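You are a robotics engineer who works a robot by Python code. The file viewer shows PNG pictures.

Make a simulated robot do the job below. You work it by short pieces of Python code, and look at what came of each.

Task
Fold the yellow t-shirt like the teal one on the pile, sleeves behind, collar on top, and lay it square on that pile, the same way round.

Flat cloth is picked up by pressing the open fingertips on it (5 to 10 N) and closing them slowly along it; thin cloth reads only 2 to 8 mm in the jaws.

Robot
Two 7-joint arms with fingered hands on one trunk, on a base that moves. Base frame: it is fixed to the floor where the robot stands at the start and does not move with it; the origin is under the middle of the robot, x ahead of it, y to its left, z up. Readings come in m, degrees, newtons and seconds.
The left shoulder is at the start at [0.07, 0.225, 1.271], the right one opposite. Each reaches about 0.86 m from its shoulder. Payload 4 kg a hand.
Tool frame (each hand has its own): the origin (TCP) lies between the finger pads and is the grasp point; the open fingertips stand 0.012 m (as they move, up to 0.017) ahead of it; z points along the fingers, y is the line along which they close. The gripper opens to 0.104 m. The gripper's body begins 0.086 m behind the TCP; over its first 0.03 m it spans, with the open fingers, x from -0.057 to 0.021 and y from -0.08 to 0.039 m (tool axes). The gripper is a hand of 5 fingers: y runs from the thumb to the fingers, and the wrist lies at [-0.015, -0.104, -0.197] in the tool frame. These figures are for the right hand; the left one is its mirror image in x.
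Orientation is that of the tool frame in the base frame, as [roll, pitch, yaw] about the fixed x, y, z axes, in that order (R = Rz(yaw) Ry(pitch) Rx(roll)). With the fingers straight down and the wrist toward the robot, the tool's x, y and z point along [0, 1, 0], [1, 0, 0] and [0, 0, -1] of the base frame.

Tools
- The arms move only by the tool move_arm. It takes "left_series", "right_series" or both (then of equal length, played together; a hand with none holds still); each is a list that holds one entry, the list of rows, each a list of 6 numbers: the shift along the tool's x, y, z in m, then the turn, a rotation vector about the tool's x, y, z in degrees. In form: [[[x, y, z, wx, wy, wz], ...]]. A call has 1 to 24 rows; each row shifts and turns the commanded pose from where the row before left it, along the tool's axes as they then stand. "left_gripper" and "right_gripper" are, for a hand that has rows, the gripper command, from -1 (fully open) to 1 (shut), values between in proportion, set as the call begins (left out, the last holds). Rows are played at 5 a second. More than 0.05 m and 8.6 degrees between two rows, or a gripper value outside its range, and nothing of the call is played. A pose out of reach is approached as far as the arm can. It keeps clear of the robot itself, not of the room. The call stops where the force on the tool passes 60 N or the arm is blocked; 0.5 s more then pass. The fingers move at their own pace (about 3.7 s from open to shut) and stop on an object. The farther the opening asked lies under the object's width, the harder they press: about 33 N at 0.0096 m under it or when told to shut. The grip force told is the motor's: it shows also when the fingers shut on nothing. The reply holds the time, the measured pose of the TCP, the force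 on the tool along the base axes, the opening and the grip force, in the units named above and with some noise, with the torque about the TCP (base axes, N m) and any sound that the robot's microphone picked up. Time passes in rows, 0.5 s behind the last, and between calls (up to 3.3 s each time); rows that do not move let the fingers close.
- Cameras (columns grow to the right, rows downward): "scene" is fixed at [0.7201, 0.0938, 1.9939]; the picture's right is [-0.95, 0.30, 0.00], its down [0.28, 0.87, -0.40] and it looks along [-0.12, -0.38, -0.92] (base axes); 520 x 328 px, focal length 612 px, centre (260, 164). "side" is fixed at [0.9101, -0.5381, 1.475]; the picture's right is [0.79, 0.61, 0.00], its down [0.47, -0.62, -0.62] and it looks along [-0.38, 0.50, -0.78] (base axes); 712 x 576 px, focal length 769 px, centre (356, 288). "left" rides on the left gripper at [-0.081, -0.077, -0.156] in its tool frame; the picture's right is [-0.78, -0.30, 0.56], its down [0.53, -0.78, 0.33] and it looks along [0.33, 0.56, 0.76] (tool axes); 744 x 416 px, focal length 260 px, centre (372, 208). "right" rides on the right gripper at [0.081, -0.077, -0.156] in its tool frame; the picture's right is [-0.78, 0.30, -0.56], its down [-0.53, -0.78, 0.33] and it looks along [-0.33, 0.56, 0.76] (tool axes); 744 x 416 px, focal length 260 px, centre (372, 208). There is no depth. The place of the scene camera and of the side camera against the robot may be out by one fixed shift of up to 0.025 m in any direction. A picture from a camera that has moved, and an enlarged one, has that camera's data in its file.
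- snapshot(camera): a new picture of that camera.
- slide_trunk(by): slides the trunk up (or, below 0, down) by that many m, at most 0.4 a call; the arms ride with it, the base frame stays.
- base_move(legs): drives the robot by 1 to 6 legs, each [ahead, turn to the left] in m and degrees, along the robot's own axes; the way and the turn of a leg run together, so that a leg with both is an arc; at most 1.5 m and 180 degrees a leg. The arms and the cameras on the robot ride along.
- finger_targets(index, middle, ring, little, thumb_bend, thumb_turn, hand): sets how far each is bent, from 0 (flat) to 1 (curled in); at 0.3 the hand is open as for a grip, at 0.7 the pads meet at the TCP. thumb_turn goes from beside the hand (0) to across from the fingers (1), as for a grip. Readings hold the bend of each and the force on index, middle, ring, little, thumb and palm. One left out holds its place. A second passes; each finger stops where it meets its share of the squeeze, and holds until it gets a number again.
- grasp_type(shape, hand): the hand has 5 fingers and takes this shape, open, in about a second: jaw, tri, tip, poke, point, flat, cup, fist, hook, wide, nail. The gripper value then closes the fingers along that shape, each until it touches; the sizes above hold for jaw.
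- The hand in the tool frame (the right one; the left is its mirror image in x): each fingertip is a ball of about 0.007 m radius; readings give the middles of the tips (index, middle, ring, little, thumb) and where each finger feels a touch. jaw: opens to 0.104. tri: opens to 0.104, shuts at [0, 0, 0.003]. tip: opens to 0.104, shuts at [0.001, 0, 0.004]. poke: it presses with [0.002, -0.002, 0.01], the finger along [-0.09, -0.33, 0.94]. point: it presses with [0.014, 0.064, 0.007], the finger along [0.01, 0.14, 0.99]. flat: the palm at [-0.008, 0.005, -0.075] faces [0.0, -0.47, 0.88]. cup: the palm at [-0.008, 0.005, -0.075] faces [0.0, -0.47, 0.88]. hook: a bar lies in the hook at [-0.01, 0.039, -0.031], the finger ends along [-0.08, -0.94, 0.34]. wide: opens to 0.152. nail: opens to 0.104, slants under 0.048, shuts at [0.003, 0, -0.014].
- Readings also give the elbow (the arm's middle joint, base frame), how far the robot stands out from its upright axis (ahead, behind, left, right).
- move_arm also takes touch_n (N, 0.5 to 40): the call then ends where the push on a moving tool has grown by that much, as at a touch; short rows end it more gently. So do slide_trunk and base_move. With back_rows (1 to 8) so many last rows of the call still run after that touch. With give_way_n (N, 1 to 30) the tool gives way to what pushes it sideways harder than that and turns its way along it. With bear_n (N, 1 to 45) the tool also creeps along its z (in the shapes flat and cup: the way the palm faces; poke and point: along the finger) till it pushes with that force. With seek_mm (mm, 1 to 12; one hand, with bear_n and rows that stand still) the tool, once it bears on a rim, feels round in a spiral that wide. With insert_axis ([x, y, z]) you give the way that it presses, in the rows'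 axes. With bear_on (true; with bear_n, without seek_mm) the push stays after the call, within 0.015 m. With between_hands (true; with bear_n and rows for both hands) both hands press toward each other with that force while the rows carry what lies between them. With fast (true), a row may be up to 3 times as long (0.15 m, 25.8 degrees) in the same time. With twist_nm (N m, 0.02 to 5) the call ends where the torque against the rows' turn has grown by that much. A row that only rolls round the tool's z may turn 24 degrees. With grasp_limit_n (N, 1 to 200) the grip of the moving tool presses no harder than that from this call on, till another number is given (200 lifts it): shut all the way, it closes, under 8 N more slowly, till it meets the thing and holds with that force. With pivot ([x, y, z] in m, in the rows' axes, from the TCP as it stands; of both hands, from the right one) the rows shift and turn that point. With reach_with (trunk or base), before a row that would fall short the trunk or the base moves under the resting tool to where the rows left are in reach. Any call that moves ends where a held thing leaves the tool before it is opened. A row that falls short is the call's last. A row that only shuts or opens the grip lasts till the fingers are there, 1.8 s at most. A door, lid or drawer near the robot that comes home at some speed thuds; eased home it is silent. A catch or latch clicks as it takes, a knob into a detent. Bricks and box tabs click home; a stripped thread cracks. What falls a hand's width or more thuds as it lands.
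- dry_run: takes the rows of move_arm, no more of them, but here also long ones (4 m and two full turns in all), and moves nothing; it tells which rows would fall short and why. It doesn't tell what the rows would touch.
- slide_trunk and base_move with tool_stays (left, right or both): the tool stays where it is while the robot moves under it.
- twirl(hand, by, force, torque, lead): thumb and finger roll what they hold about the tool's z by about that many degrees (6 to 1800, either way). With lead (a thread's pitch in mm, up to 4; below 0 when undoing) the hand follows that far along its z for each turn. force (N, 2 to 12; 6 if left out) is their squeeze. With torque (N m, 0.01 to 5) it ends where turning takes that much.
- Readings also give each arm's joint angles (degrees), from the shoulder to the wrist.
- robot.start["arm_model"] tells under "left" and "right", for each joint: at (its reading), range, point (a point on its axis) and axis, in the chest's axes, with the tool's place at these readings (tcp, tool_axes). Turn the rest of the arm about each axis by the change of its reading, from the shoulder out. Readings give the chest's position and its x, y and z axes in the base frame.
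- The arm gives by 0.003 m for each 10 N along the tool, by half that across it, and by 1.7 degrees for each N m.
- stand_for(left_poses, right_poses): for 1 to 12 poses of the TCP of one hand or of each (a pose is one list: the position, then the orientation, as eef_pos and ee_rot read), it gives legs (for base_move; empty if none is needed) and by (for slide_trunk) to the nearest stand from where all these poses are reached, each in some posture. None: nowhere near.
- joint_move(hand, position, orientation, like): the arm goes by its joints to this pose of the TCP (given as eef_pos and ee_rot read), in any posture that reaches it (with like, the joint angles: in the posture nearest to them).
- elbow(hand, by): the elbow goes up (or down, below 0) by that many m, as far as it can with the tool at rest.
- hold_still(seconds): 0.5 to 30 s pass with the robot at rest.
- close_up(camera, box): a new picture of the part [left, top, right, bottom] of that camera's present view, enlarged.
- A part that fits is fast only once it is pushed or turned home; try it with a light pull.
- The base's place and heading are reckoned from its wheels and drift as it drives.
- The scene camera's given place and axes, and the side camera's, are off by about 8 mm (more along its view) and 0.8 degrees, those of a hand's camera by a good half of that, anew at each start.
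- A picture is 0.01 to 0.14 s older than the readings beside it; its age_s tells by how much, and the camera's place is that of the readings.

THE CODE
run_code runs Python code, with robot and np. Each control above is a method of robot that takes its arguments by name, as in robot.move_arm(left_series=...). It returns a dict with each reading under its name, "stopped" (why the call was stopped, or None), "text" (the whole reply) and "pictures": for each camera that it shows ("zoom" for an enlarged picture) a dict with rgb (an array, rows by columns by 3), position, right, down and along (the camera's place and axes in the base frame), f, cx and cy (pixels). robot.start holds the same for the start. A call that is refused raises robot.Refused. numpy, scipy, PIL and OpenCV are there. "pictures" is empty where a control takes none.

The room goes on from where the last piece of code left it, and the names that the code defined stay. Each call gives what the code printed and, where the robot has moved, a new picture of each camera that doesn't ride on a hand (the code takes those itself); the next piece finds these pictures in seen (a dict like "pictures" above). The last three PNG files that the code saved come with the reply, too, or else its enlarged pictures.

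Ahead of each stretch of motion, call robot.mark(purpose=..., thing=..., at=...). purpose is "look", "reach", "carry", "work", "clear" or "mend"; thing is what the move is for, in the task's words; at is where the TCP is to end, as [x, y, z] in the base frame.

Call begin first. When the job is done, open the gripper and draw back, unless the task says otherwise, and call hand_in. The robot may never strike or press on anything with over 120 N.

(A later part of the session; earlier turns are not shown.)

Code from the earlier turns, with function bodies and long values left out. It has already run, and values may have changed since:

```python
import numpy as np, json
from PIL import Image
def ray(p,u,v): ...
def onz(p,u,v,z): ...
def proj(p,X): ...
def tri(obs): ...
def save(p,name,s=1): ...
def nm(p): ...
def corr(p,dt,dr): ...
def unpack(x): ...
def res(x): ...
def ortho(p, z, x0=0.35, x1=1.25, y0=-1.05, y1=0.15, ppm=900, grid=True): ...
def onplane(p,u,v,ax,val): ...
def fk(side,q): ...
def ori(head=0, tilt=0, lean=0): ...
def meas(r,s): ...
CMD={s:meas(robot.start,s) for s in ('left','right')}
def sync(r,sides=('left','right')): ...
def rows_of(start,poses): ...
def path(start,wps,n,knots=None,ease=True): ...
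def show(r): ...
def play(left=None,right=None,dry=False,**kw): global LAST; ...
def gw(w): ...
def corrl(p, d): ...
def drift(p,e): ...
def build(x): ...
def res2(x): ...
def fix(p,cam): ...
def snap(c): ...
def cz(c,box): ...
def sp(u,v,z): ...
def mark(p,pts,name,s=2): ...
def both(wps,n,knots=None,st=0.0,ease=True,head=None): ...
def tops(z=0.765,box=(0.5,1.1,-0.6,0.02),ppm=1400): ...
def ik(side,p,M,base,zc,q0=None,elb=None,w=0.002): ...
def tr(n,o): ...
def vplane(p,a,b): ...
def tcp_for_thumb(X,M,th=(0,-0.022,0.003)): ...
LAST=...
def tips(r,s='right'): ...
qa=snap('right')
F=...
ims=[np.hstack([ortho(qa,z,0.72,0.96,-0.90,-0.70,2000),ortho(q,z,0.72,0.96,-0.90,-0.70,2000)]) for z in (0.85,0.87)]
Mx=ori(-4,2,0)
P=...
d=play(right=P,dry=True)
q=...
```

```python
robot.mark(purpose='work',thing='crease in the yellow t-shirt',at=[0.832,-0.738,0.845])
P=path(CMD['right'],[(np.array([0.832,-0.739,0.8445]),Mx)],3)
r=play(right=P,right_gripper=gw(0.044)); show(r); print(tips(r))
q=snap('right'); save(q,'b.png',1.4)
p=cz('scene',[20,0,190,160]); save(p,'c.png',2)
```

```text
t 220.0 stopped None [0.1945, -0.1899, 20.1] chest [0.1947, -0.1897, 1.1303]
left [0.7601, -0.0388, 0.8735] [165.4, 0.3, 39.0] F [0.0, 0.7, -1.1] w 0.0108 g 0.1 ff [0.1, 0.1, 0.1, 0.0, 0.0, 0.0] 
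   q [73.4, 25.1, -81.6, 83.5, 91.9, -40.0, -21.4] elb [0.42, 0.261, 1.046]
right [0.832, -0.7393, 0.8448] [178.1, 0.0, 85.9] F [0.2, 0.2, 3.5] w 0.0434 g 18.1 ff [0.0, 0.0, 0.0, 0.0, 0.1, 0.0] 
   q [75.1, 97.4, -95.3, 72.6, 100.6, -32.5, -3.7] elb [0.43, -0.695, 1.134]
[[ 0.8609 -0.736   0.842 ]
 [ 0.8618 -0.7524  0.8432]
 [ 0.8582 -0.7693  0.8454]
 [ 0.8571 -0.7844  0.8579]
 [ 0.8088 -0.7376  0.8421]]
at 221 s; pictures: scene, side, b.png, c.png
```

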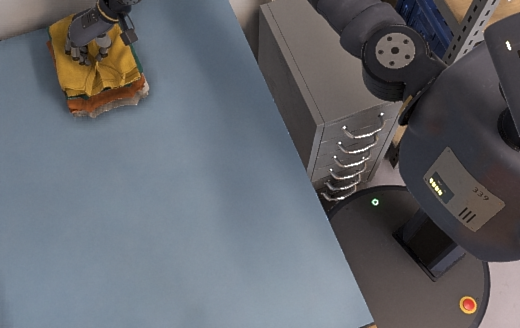

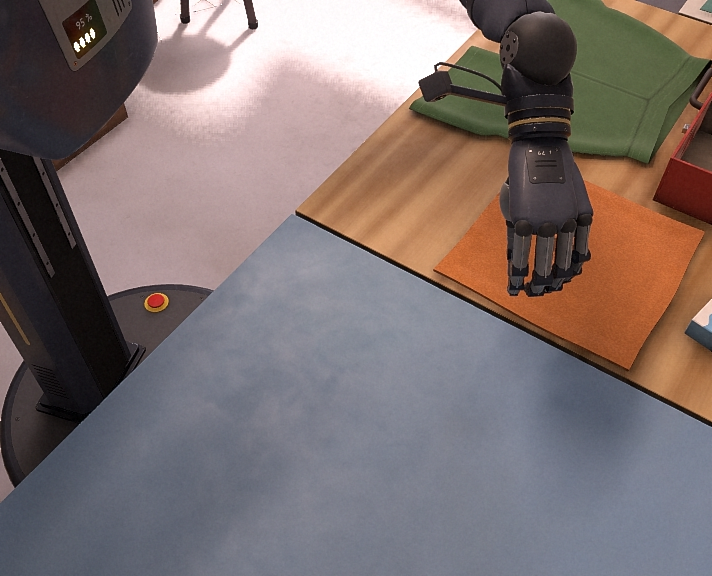

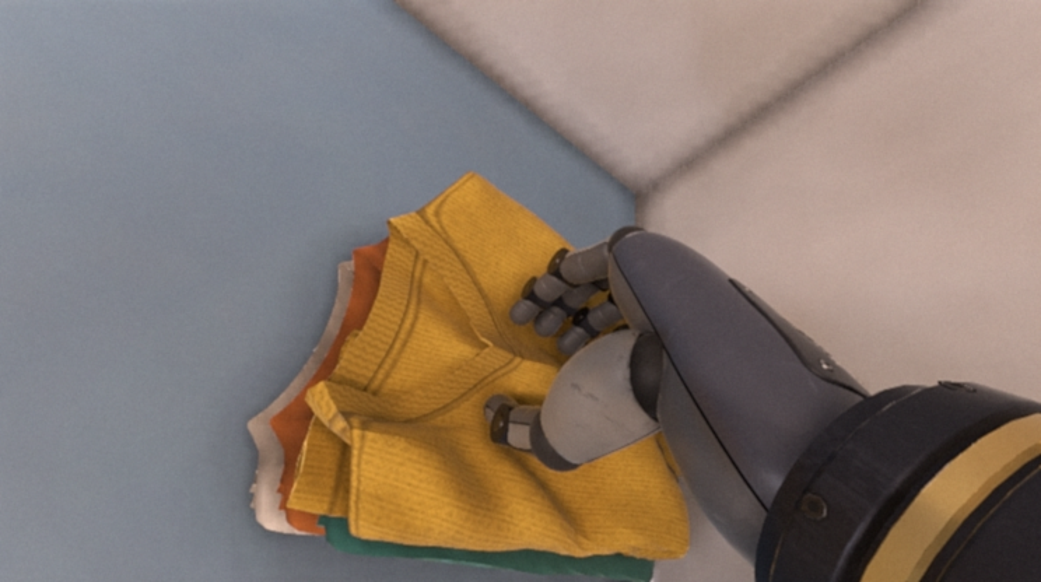

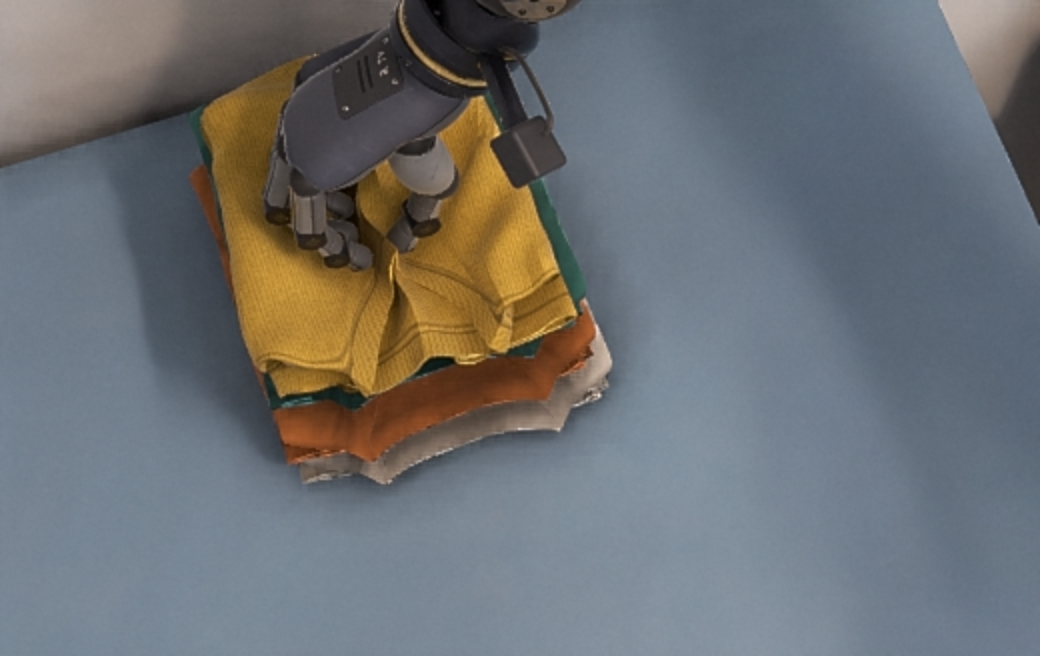

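```python
r=robot.snapshot(camera='right')
print({k:r[k] for k in r if k.startswith('right') and k not in('right_joint angles',)} if 'right_eef_pos' in r else r['text'])
q=fix(r['pictures']['right'],'right'); save(q,'b.png',1.4)
p=cz('scene',[20,0,190,160]); save(p,'c.png',2)
```

```text
taken
at 221 s; pictures: b.png, c.png
```

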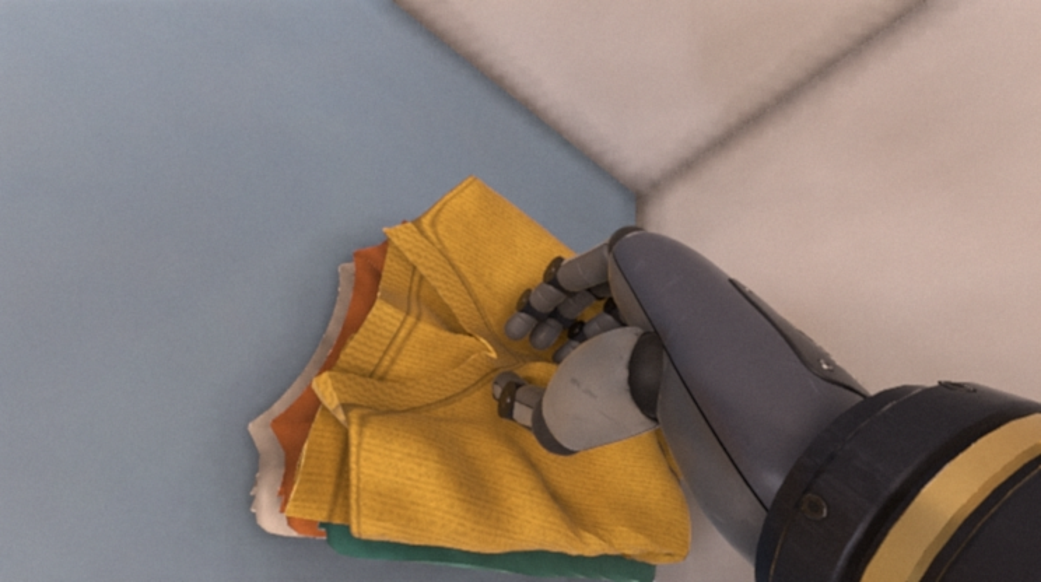

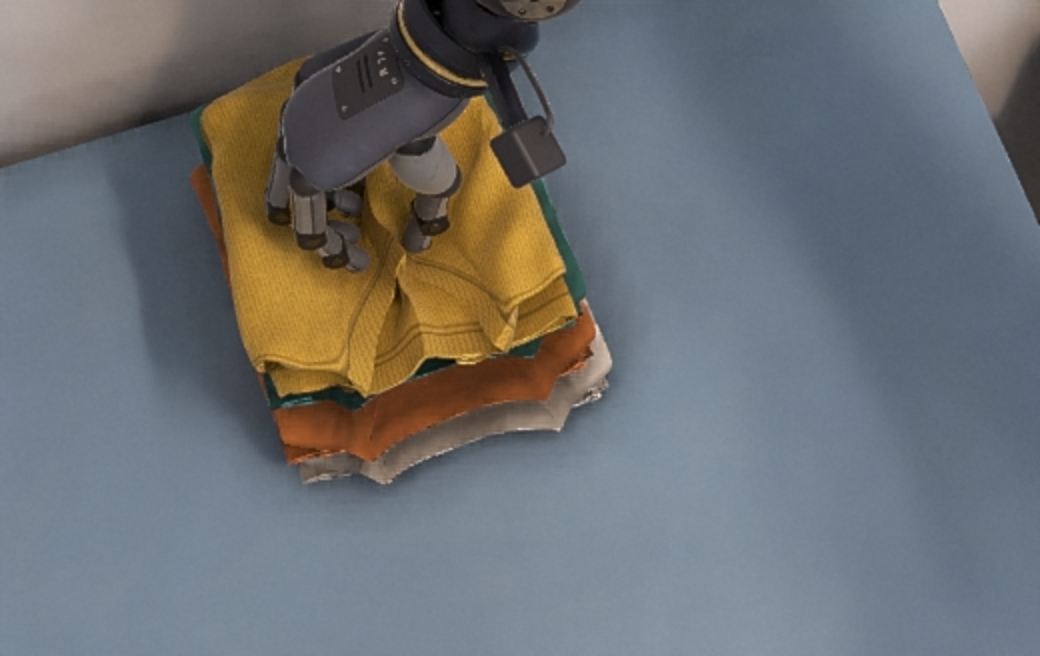

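```python
robot.mark(purpose='mend',thing='crease in the yellow t-shirt',at=[0.829,-0.738,0.885])
P=[(np.array([0.8312,-0.739,0.8432]),Mx),(np.array([0.8304,-0.7385,0.8430]),Mx),(np.array([0.8296,-0.738,0.8430]),Mx),(np.array([0.829,-0.738,0.8435]),Mx),
   (np.array([0.829,-0.738,0.855]),Mx),(np.array([0.829,-0.738,0.872]),Mx),(np.array([0.829,-0.738,0.885]),Mx)]
r=play(right=P,right_gripper=gw(0.10)); show(r); print(tips(r))
q=snap('right'); save(q,'b.png',1.4)
p=cz('scene',[20,0,190,160]); save(p,'c.png',2)
```

```text
t 222.9 stopped None [0.1945, -0.1899, 20.1] chest [0.1953, -0.1901, 1.1302]
left [0.7605, -0.0389, 0.8733] [165.5, 0.3, 39.0] F [0.2, 0.7, -0.8] w 0.0108 g 0.1 ff [0.0, 0.0, 0.1, 0.0, 0.1, 0.0] 
   q [73.5, 25.1, -81.6, 83.5, 91.9, -40.0, -21.4] elb [0.42, 0.261, 1.046]
right [0.8297, -0.7381, 0.8848] [178.0, -0.1, 85.9] F [-0.3, -0.2, 0.8] w 0.0972 g 0.1 ff [0.0, 0.0, 0.0, 0.0, 0.0, 0.0] 
   q [79.4, 99.9, -91.5, 75.3, 95.9, -39.9, -1.5] elb [0.416, -0.698, 1.137]
[[ 0.8869 -0.7368  0.884 ]
 [ 0.8865 -0.7528  0.8828]
 [ 0.8844 -0.7703  0.8875]
 [ 0.8817 -0.7854  0.9048]
 [ 0.7727 -0.7335  0.881 ]]
at 223 s; pictures: scene, side, b.png, c.png
```

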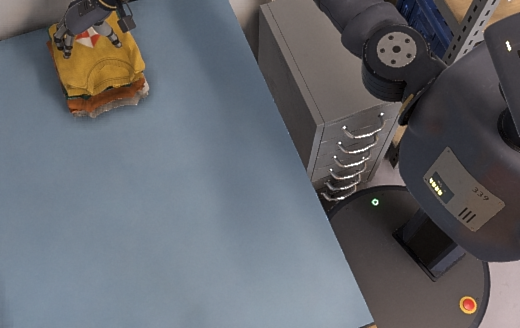

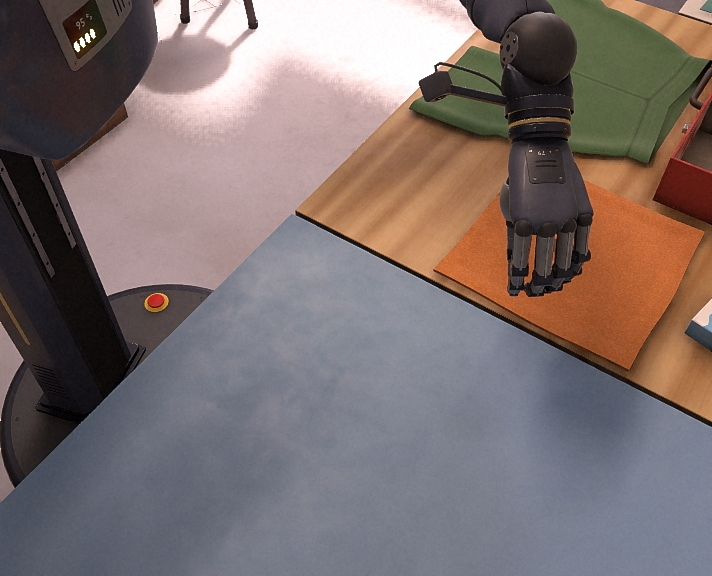

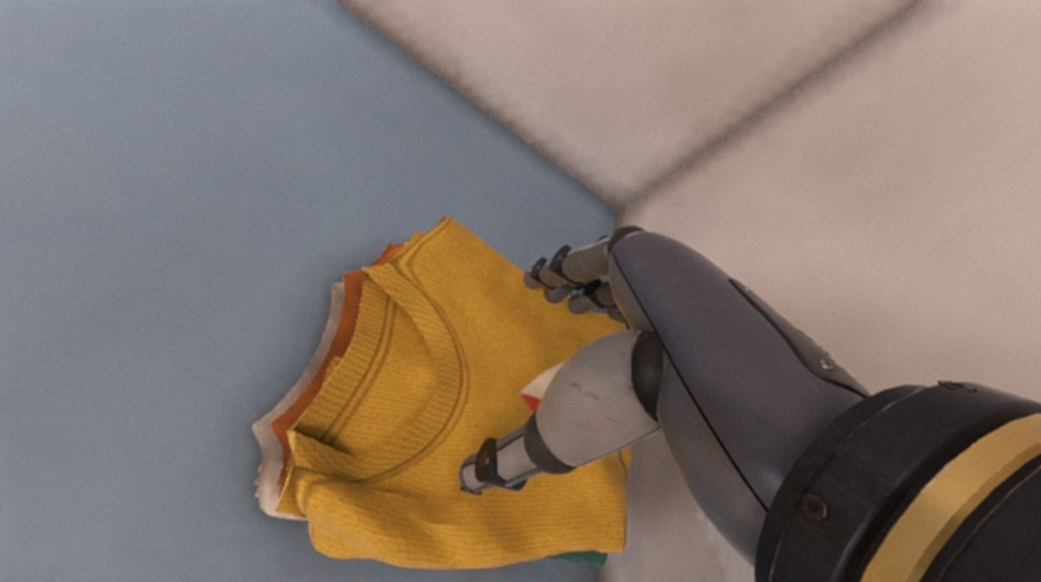

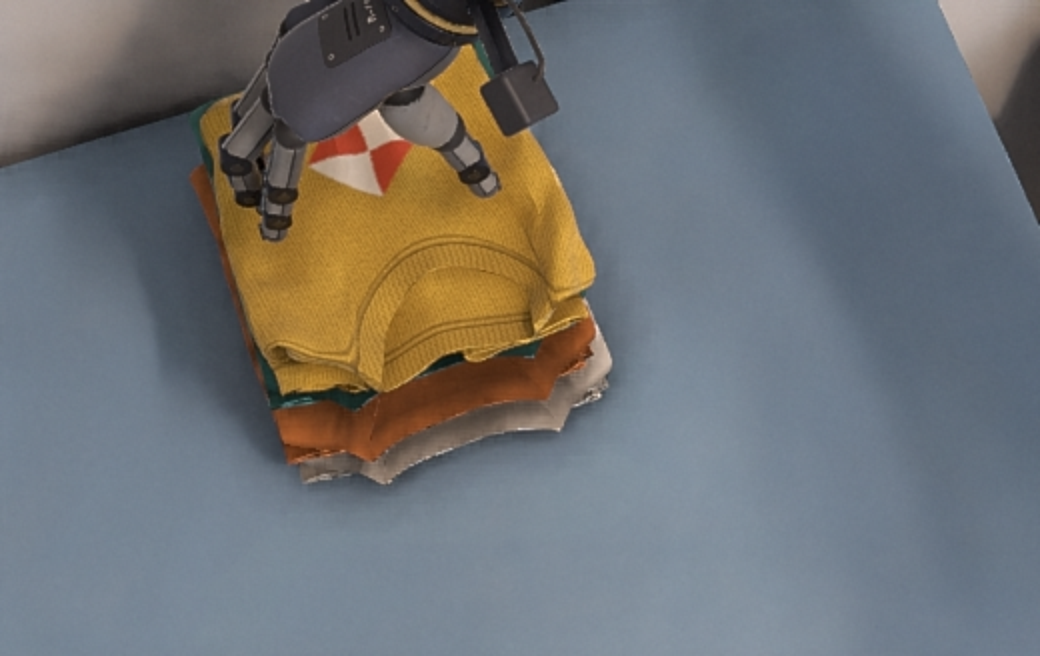

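```python
a=ortho(p,0.83,0.68,1.0,-0.93,-0.58,2000); b=ortho(q,0.835,0.68,1.0,-0.93,-0.58,2000)
Image.fromarray(np.hstack([a,b])).save('a.png')
qz=cz('right',[150,130,470,416]); save(qz,'b.png',1.8)
```

```text
at 223 s; pictures: a.png, b.png
```

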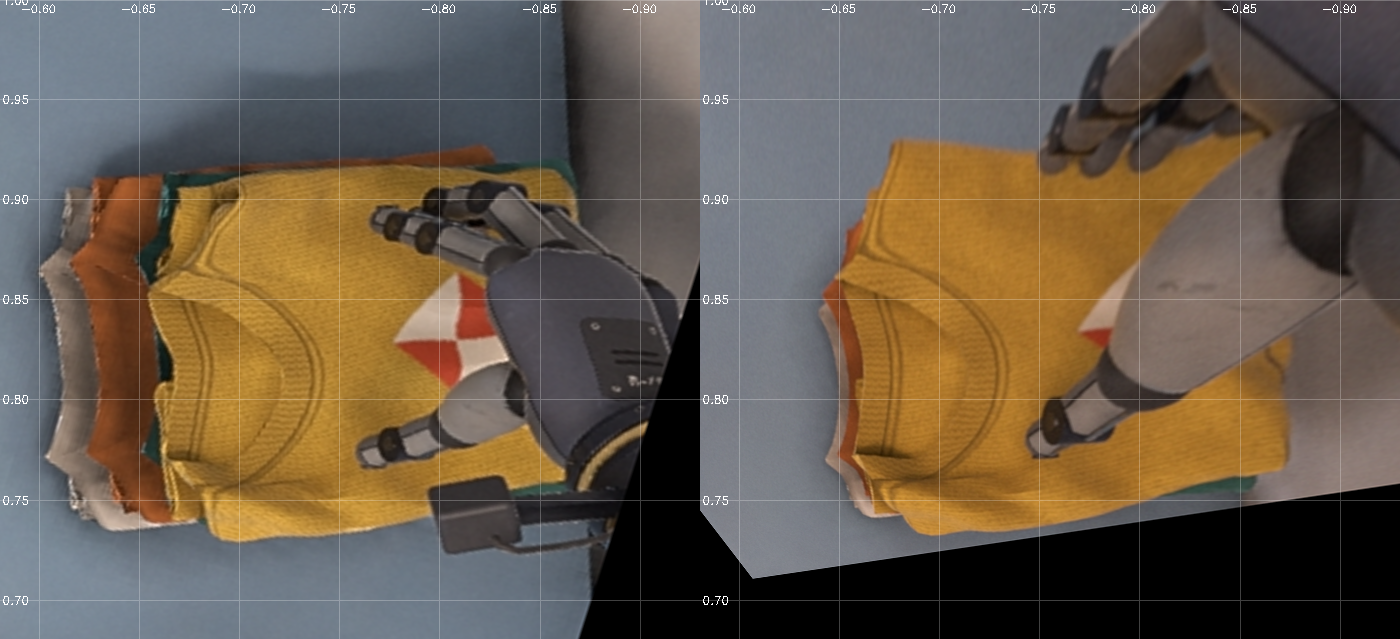

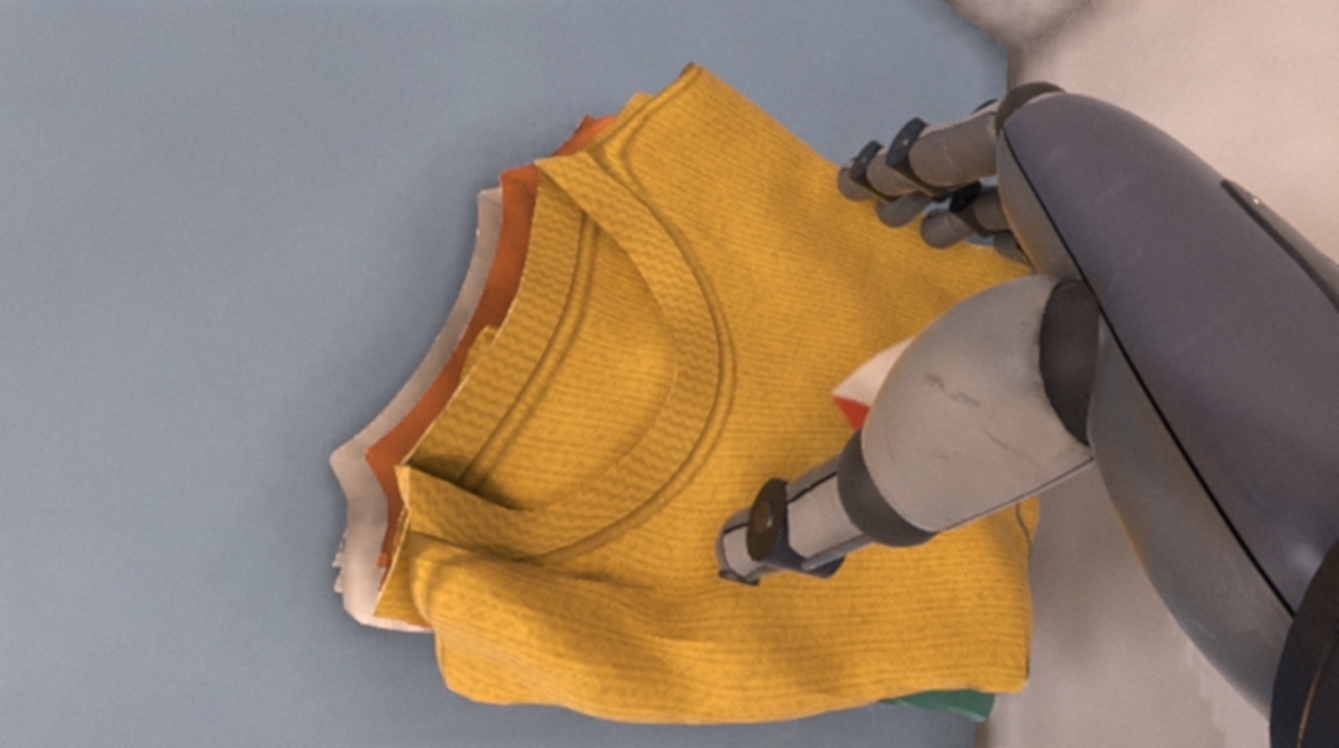

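```python
robot.mark(purpose='clear',thing='folded yellow t-shirt',at=[0.72,-0.56,0.95])
PR=path(CMD['right'],[(np.array([0.81,-0.70,0.925]),ori(-12,3,0)),(np.array([0.72,-0.56,0.95]),ori(-35,8,0))],12)
PL=path(CMD['left'],[(CMD['left'][0]+[-0.05,0.0,0.07],CMD['left'][1])],12)
d=play(left=PL,right=PR,dry=True)
if 'every row is in reach' in d['text']:
    r=play(left=PL,right=PR,left_gripper=-1,right_gripper=-1); show(r)
    q=cz('right',[230,40,480,240]); save(q,'b.png',1.6)
    p=cz('scene',[20,0,190,160]); save(p,'c.png',2)
    Image.fromarray(ortho(p,0.83,0.68,1.0,-0.95,-0.55,2200)).save('a.png')
```

```text
left_series max step 0.009 0.0
right_series max step 0.023 3.3
every row is in reach
left 
t 225.8 stopped None [0.1945, -0.1899, 20.1] chest [0.1954, -0.1898, 1.132]
left [0.7109, -0.0384, 0.9436] [165.4, 0.3, 39.1] F [2.7, 0.7, -0.5] w 0.0972 g 0.1 ff [0.1, 0.1, 0.0, 0.0, 0.1, 0.0] 
   q [79.1, 32.5, -79.8, 98.9, 88.2, -44.4, -8.1] elb [0.396, 0.294, 1.0809]
right [0.7212, -0.56, 0.9495] [171.7, 0.2, 55.1] F [1.6, -0.1, 2.2] w 0.1028 g 0.0 ff [0.0, 0.0, 0.0, 0.0, 0.0, 0.0] 
   q [81.5, 107.1, -83.6, 133.0, 45.4, -81.6, 85.6] elb [0.375, -0.705, 1.146]
at 226 s; pictures: scene, side, b.png, c.png, a.png
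```

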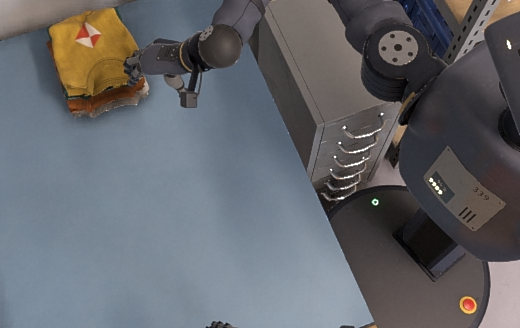

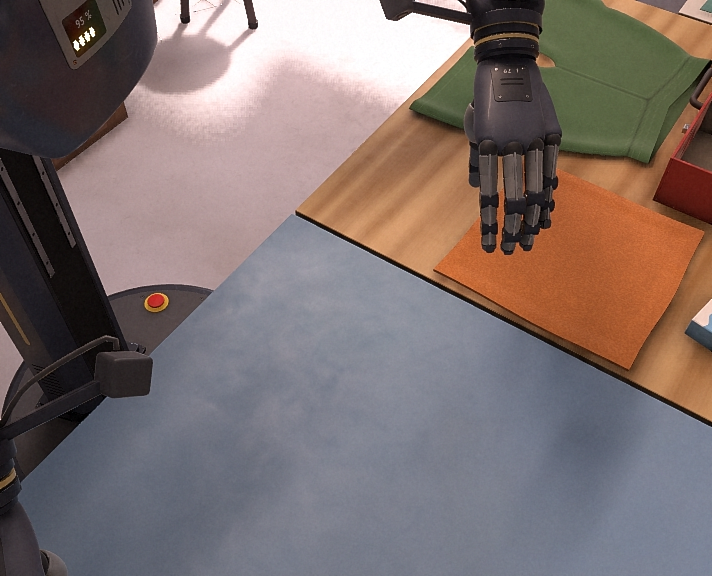

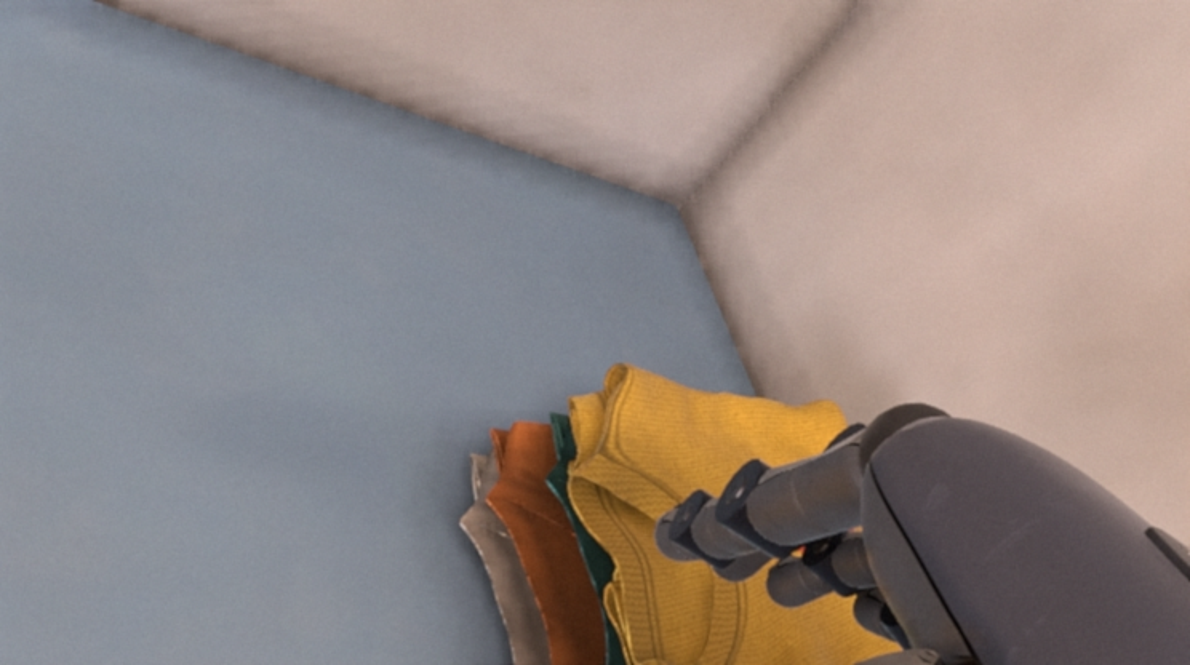

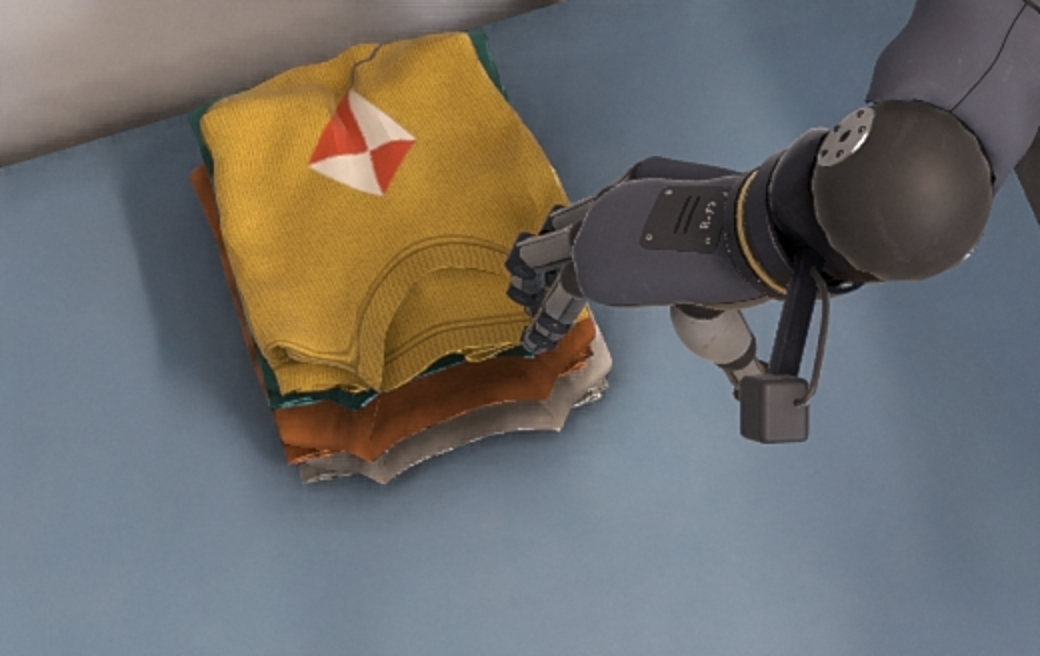

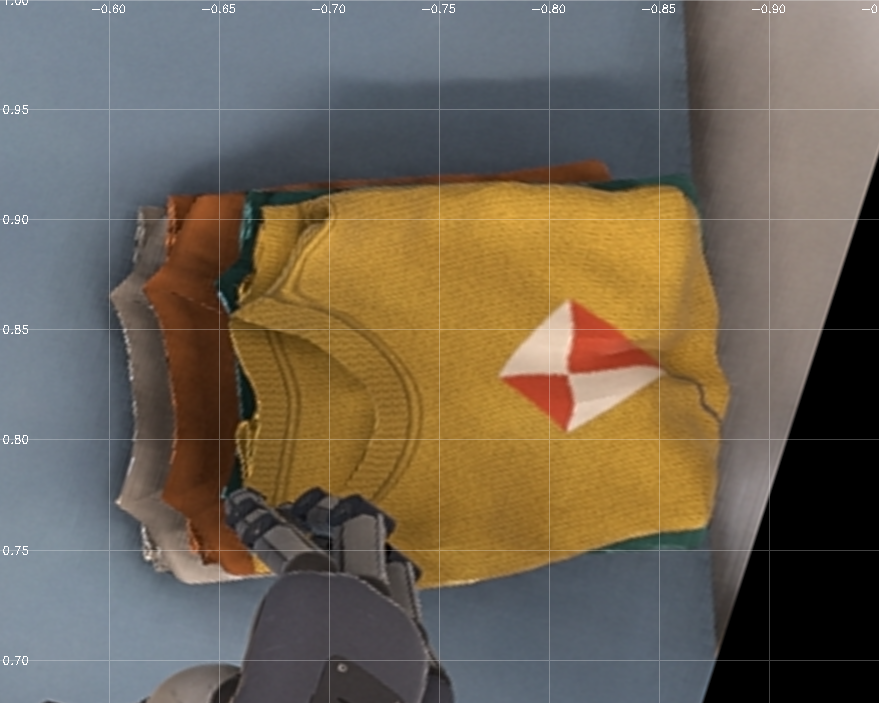

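```python
F={'sh+x':((693,64),(620,365)),'hem+x':((638,95),(570,398)),'tip+x':((535,161),(568,471)),'browntip':((500,172),(487,498)),'greytip':((480,192),(459,522))}
for k,(a,b) in F.items():
    X,e=tri([(qz,a[0]/1.8,a[1]/1.8),(q,b[0]/1.6,b[1]/1.6)]); print(k,X.round(4),np.round(e,1).tolist())
print(tri([(qz,693/1.8,64/1.8),(q,620/1.6,365/1.6),(p,267/2,345/2)]))
q3=cz('right',[320,130,470,290]); save(q3,'b.png',1.6)
p3=cz('scene',[50,60,130,115]); save(p3,'c.png',2)
```

```text
sh+x [ 0.9072 -0.6736  0.86  ] [[-0.1, 0.2], [0.1, -0.2]]
hem+x [ 0.9071 -0.6651  0.8307] [[0.3, -0.7], [-0.0, 0.7]]
tip+x [ 0.8617 -0.6472  0.8369] [[0.6, -1.6], [0.1, 1.4]]
browntip [ 0.8774 -0.6385  0.7854] [[0.1, -0.3], [0.0, 0.3]]
greytip [ 0.8771 -0.6353  0.7621] [[0.1, -0.1], [0.0, 0.1]]
(array([ 0.90305841, -0.67327132,  0.86511532]), [array([0.5, 0.3]), array([5.3, 0.2]), array([0.2, 3.9])])
at 229 s; pictures: b.png, c.png
```

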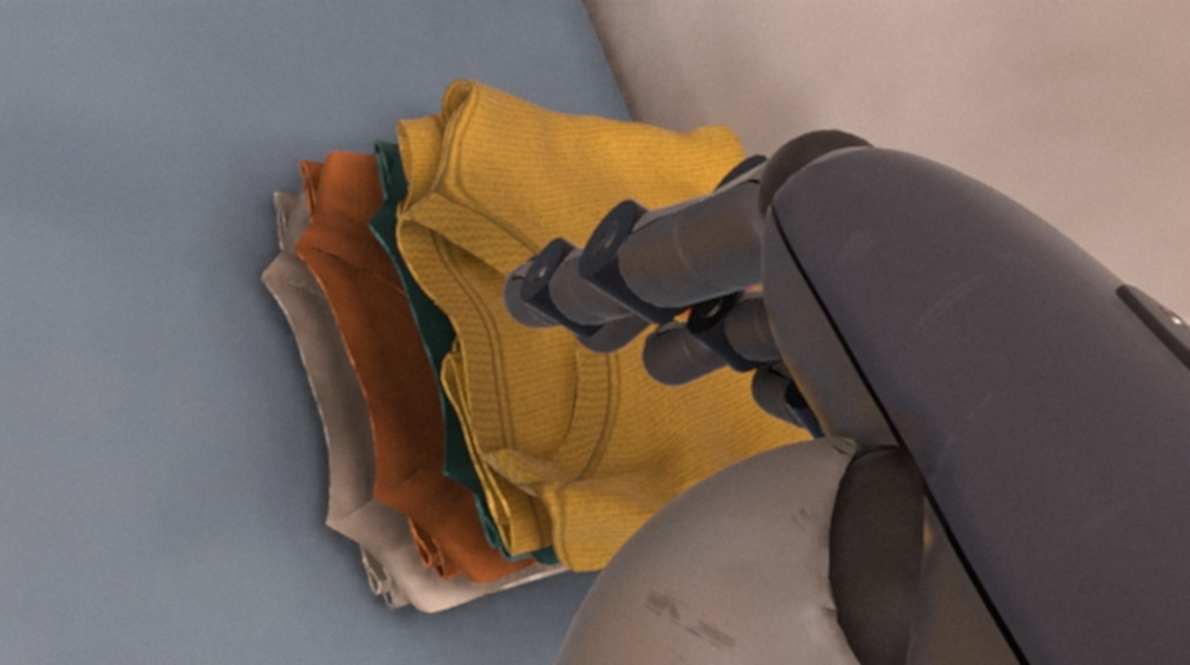

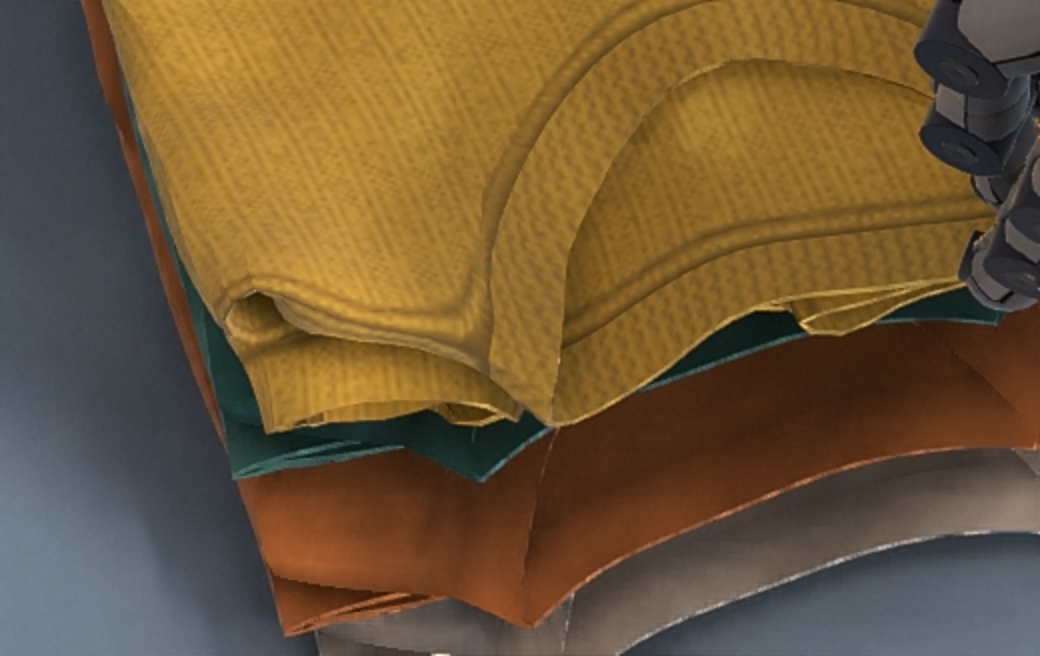

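Request:
hand_in()

```text
Handed in.
```

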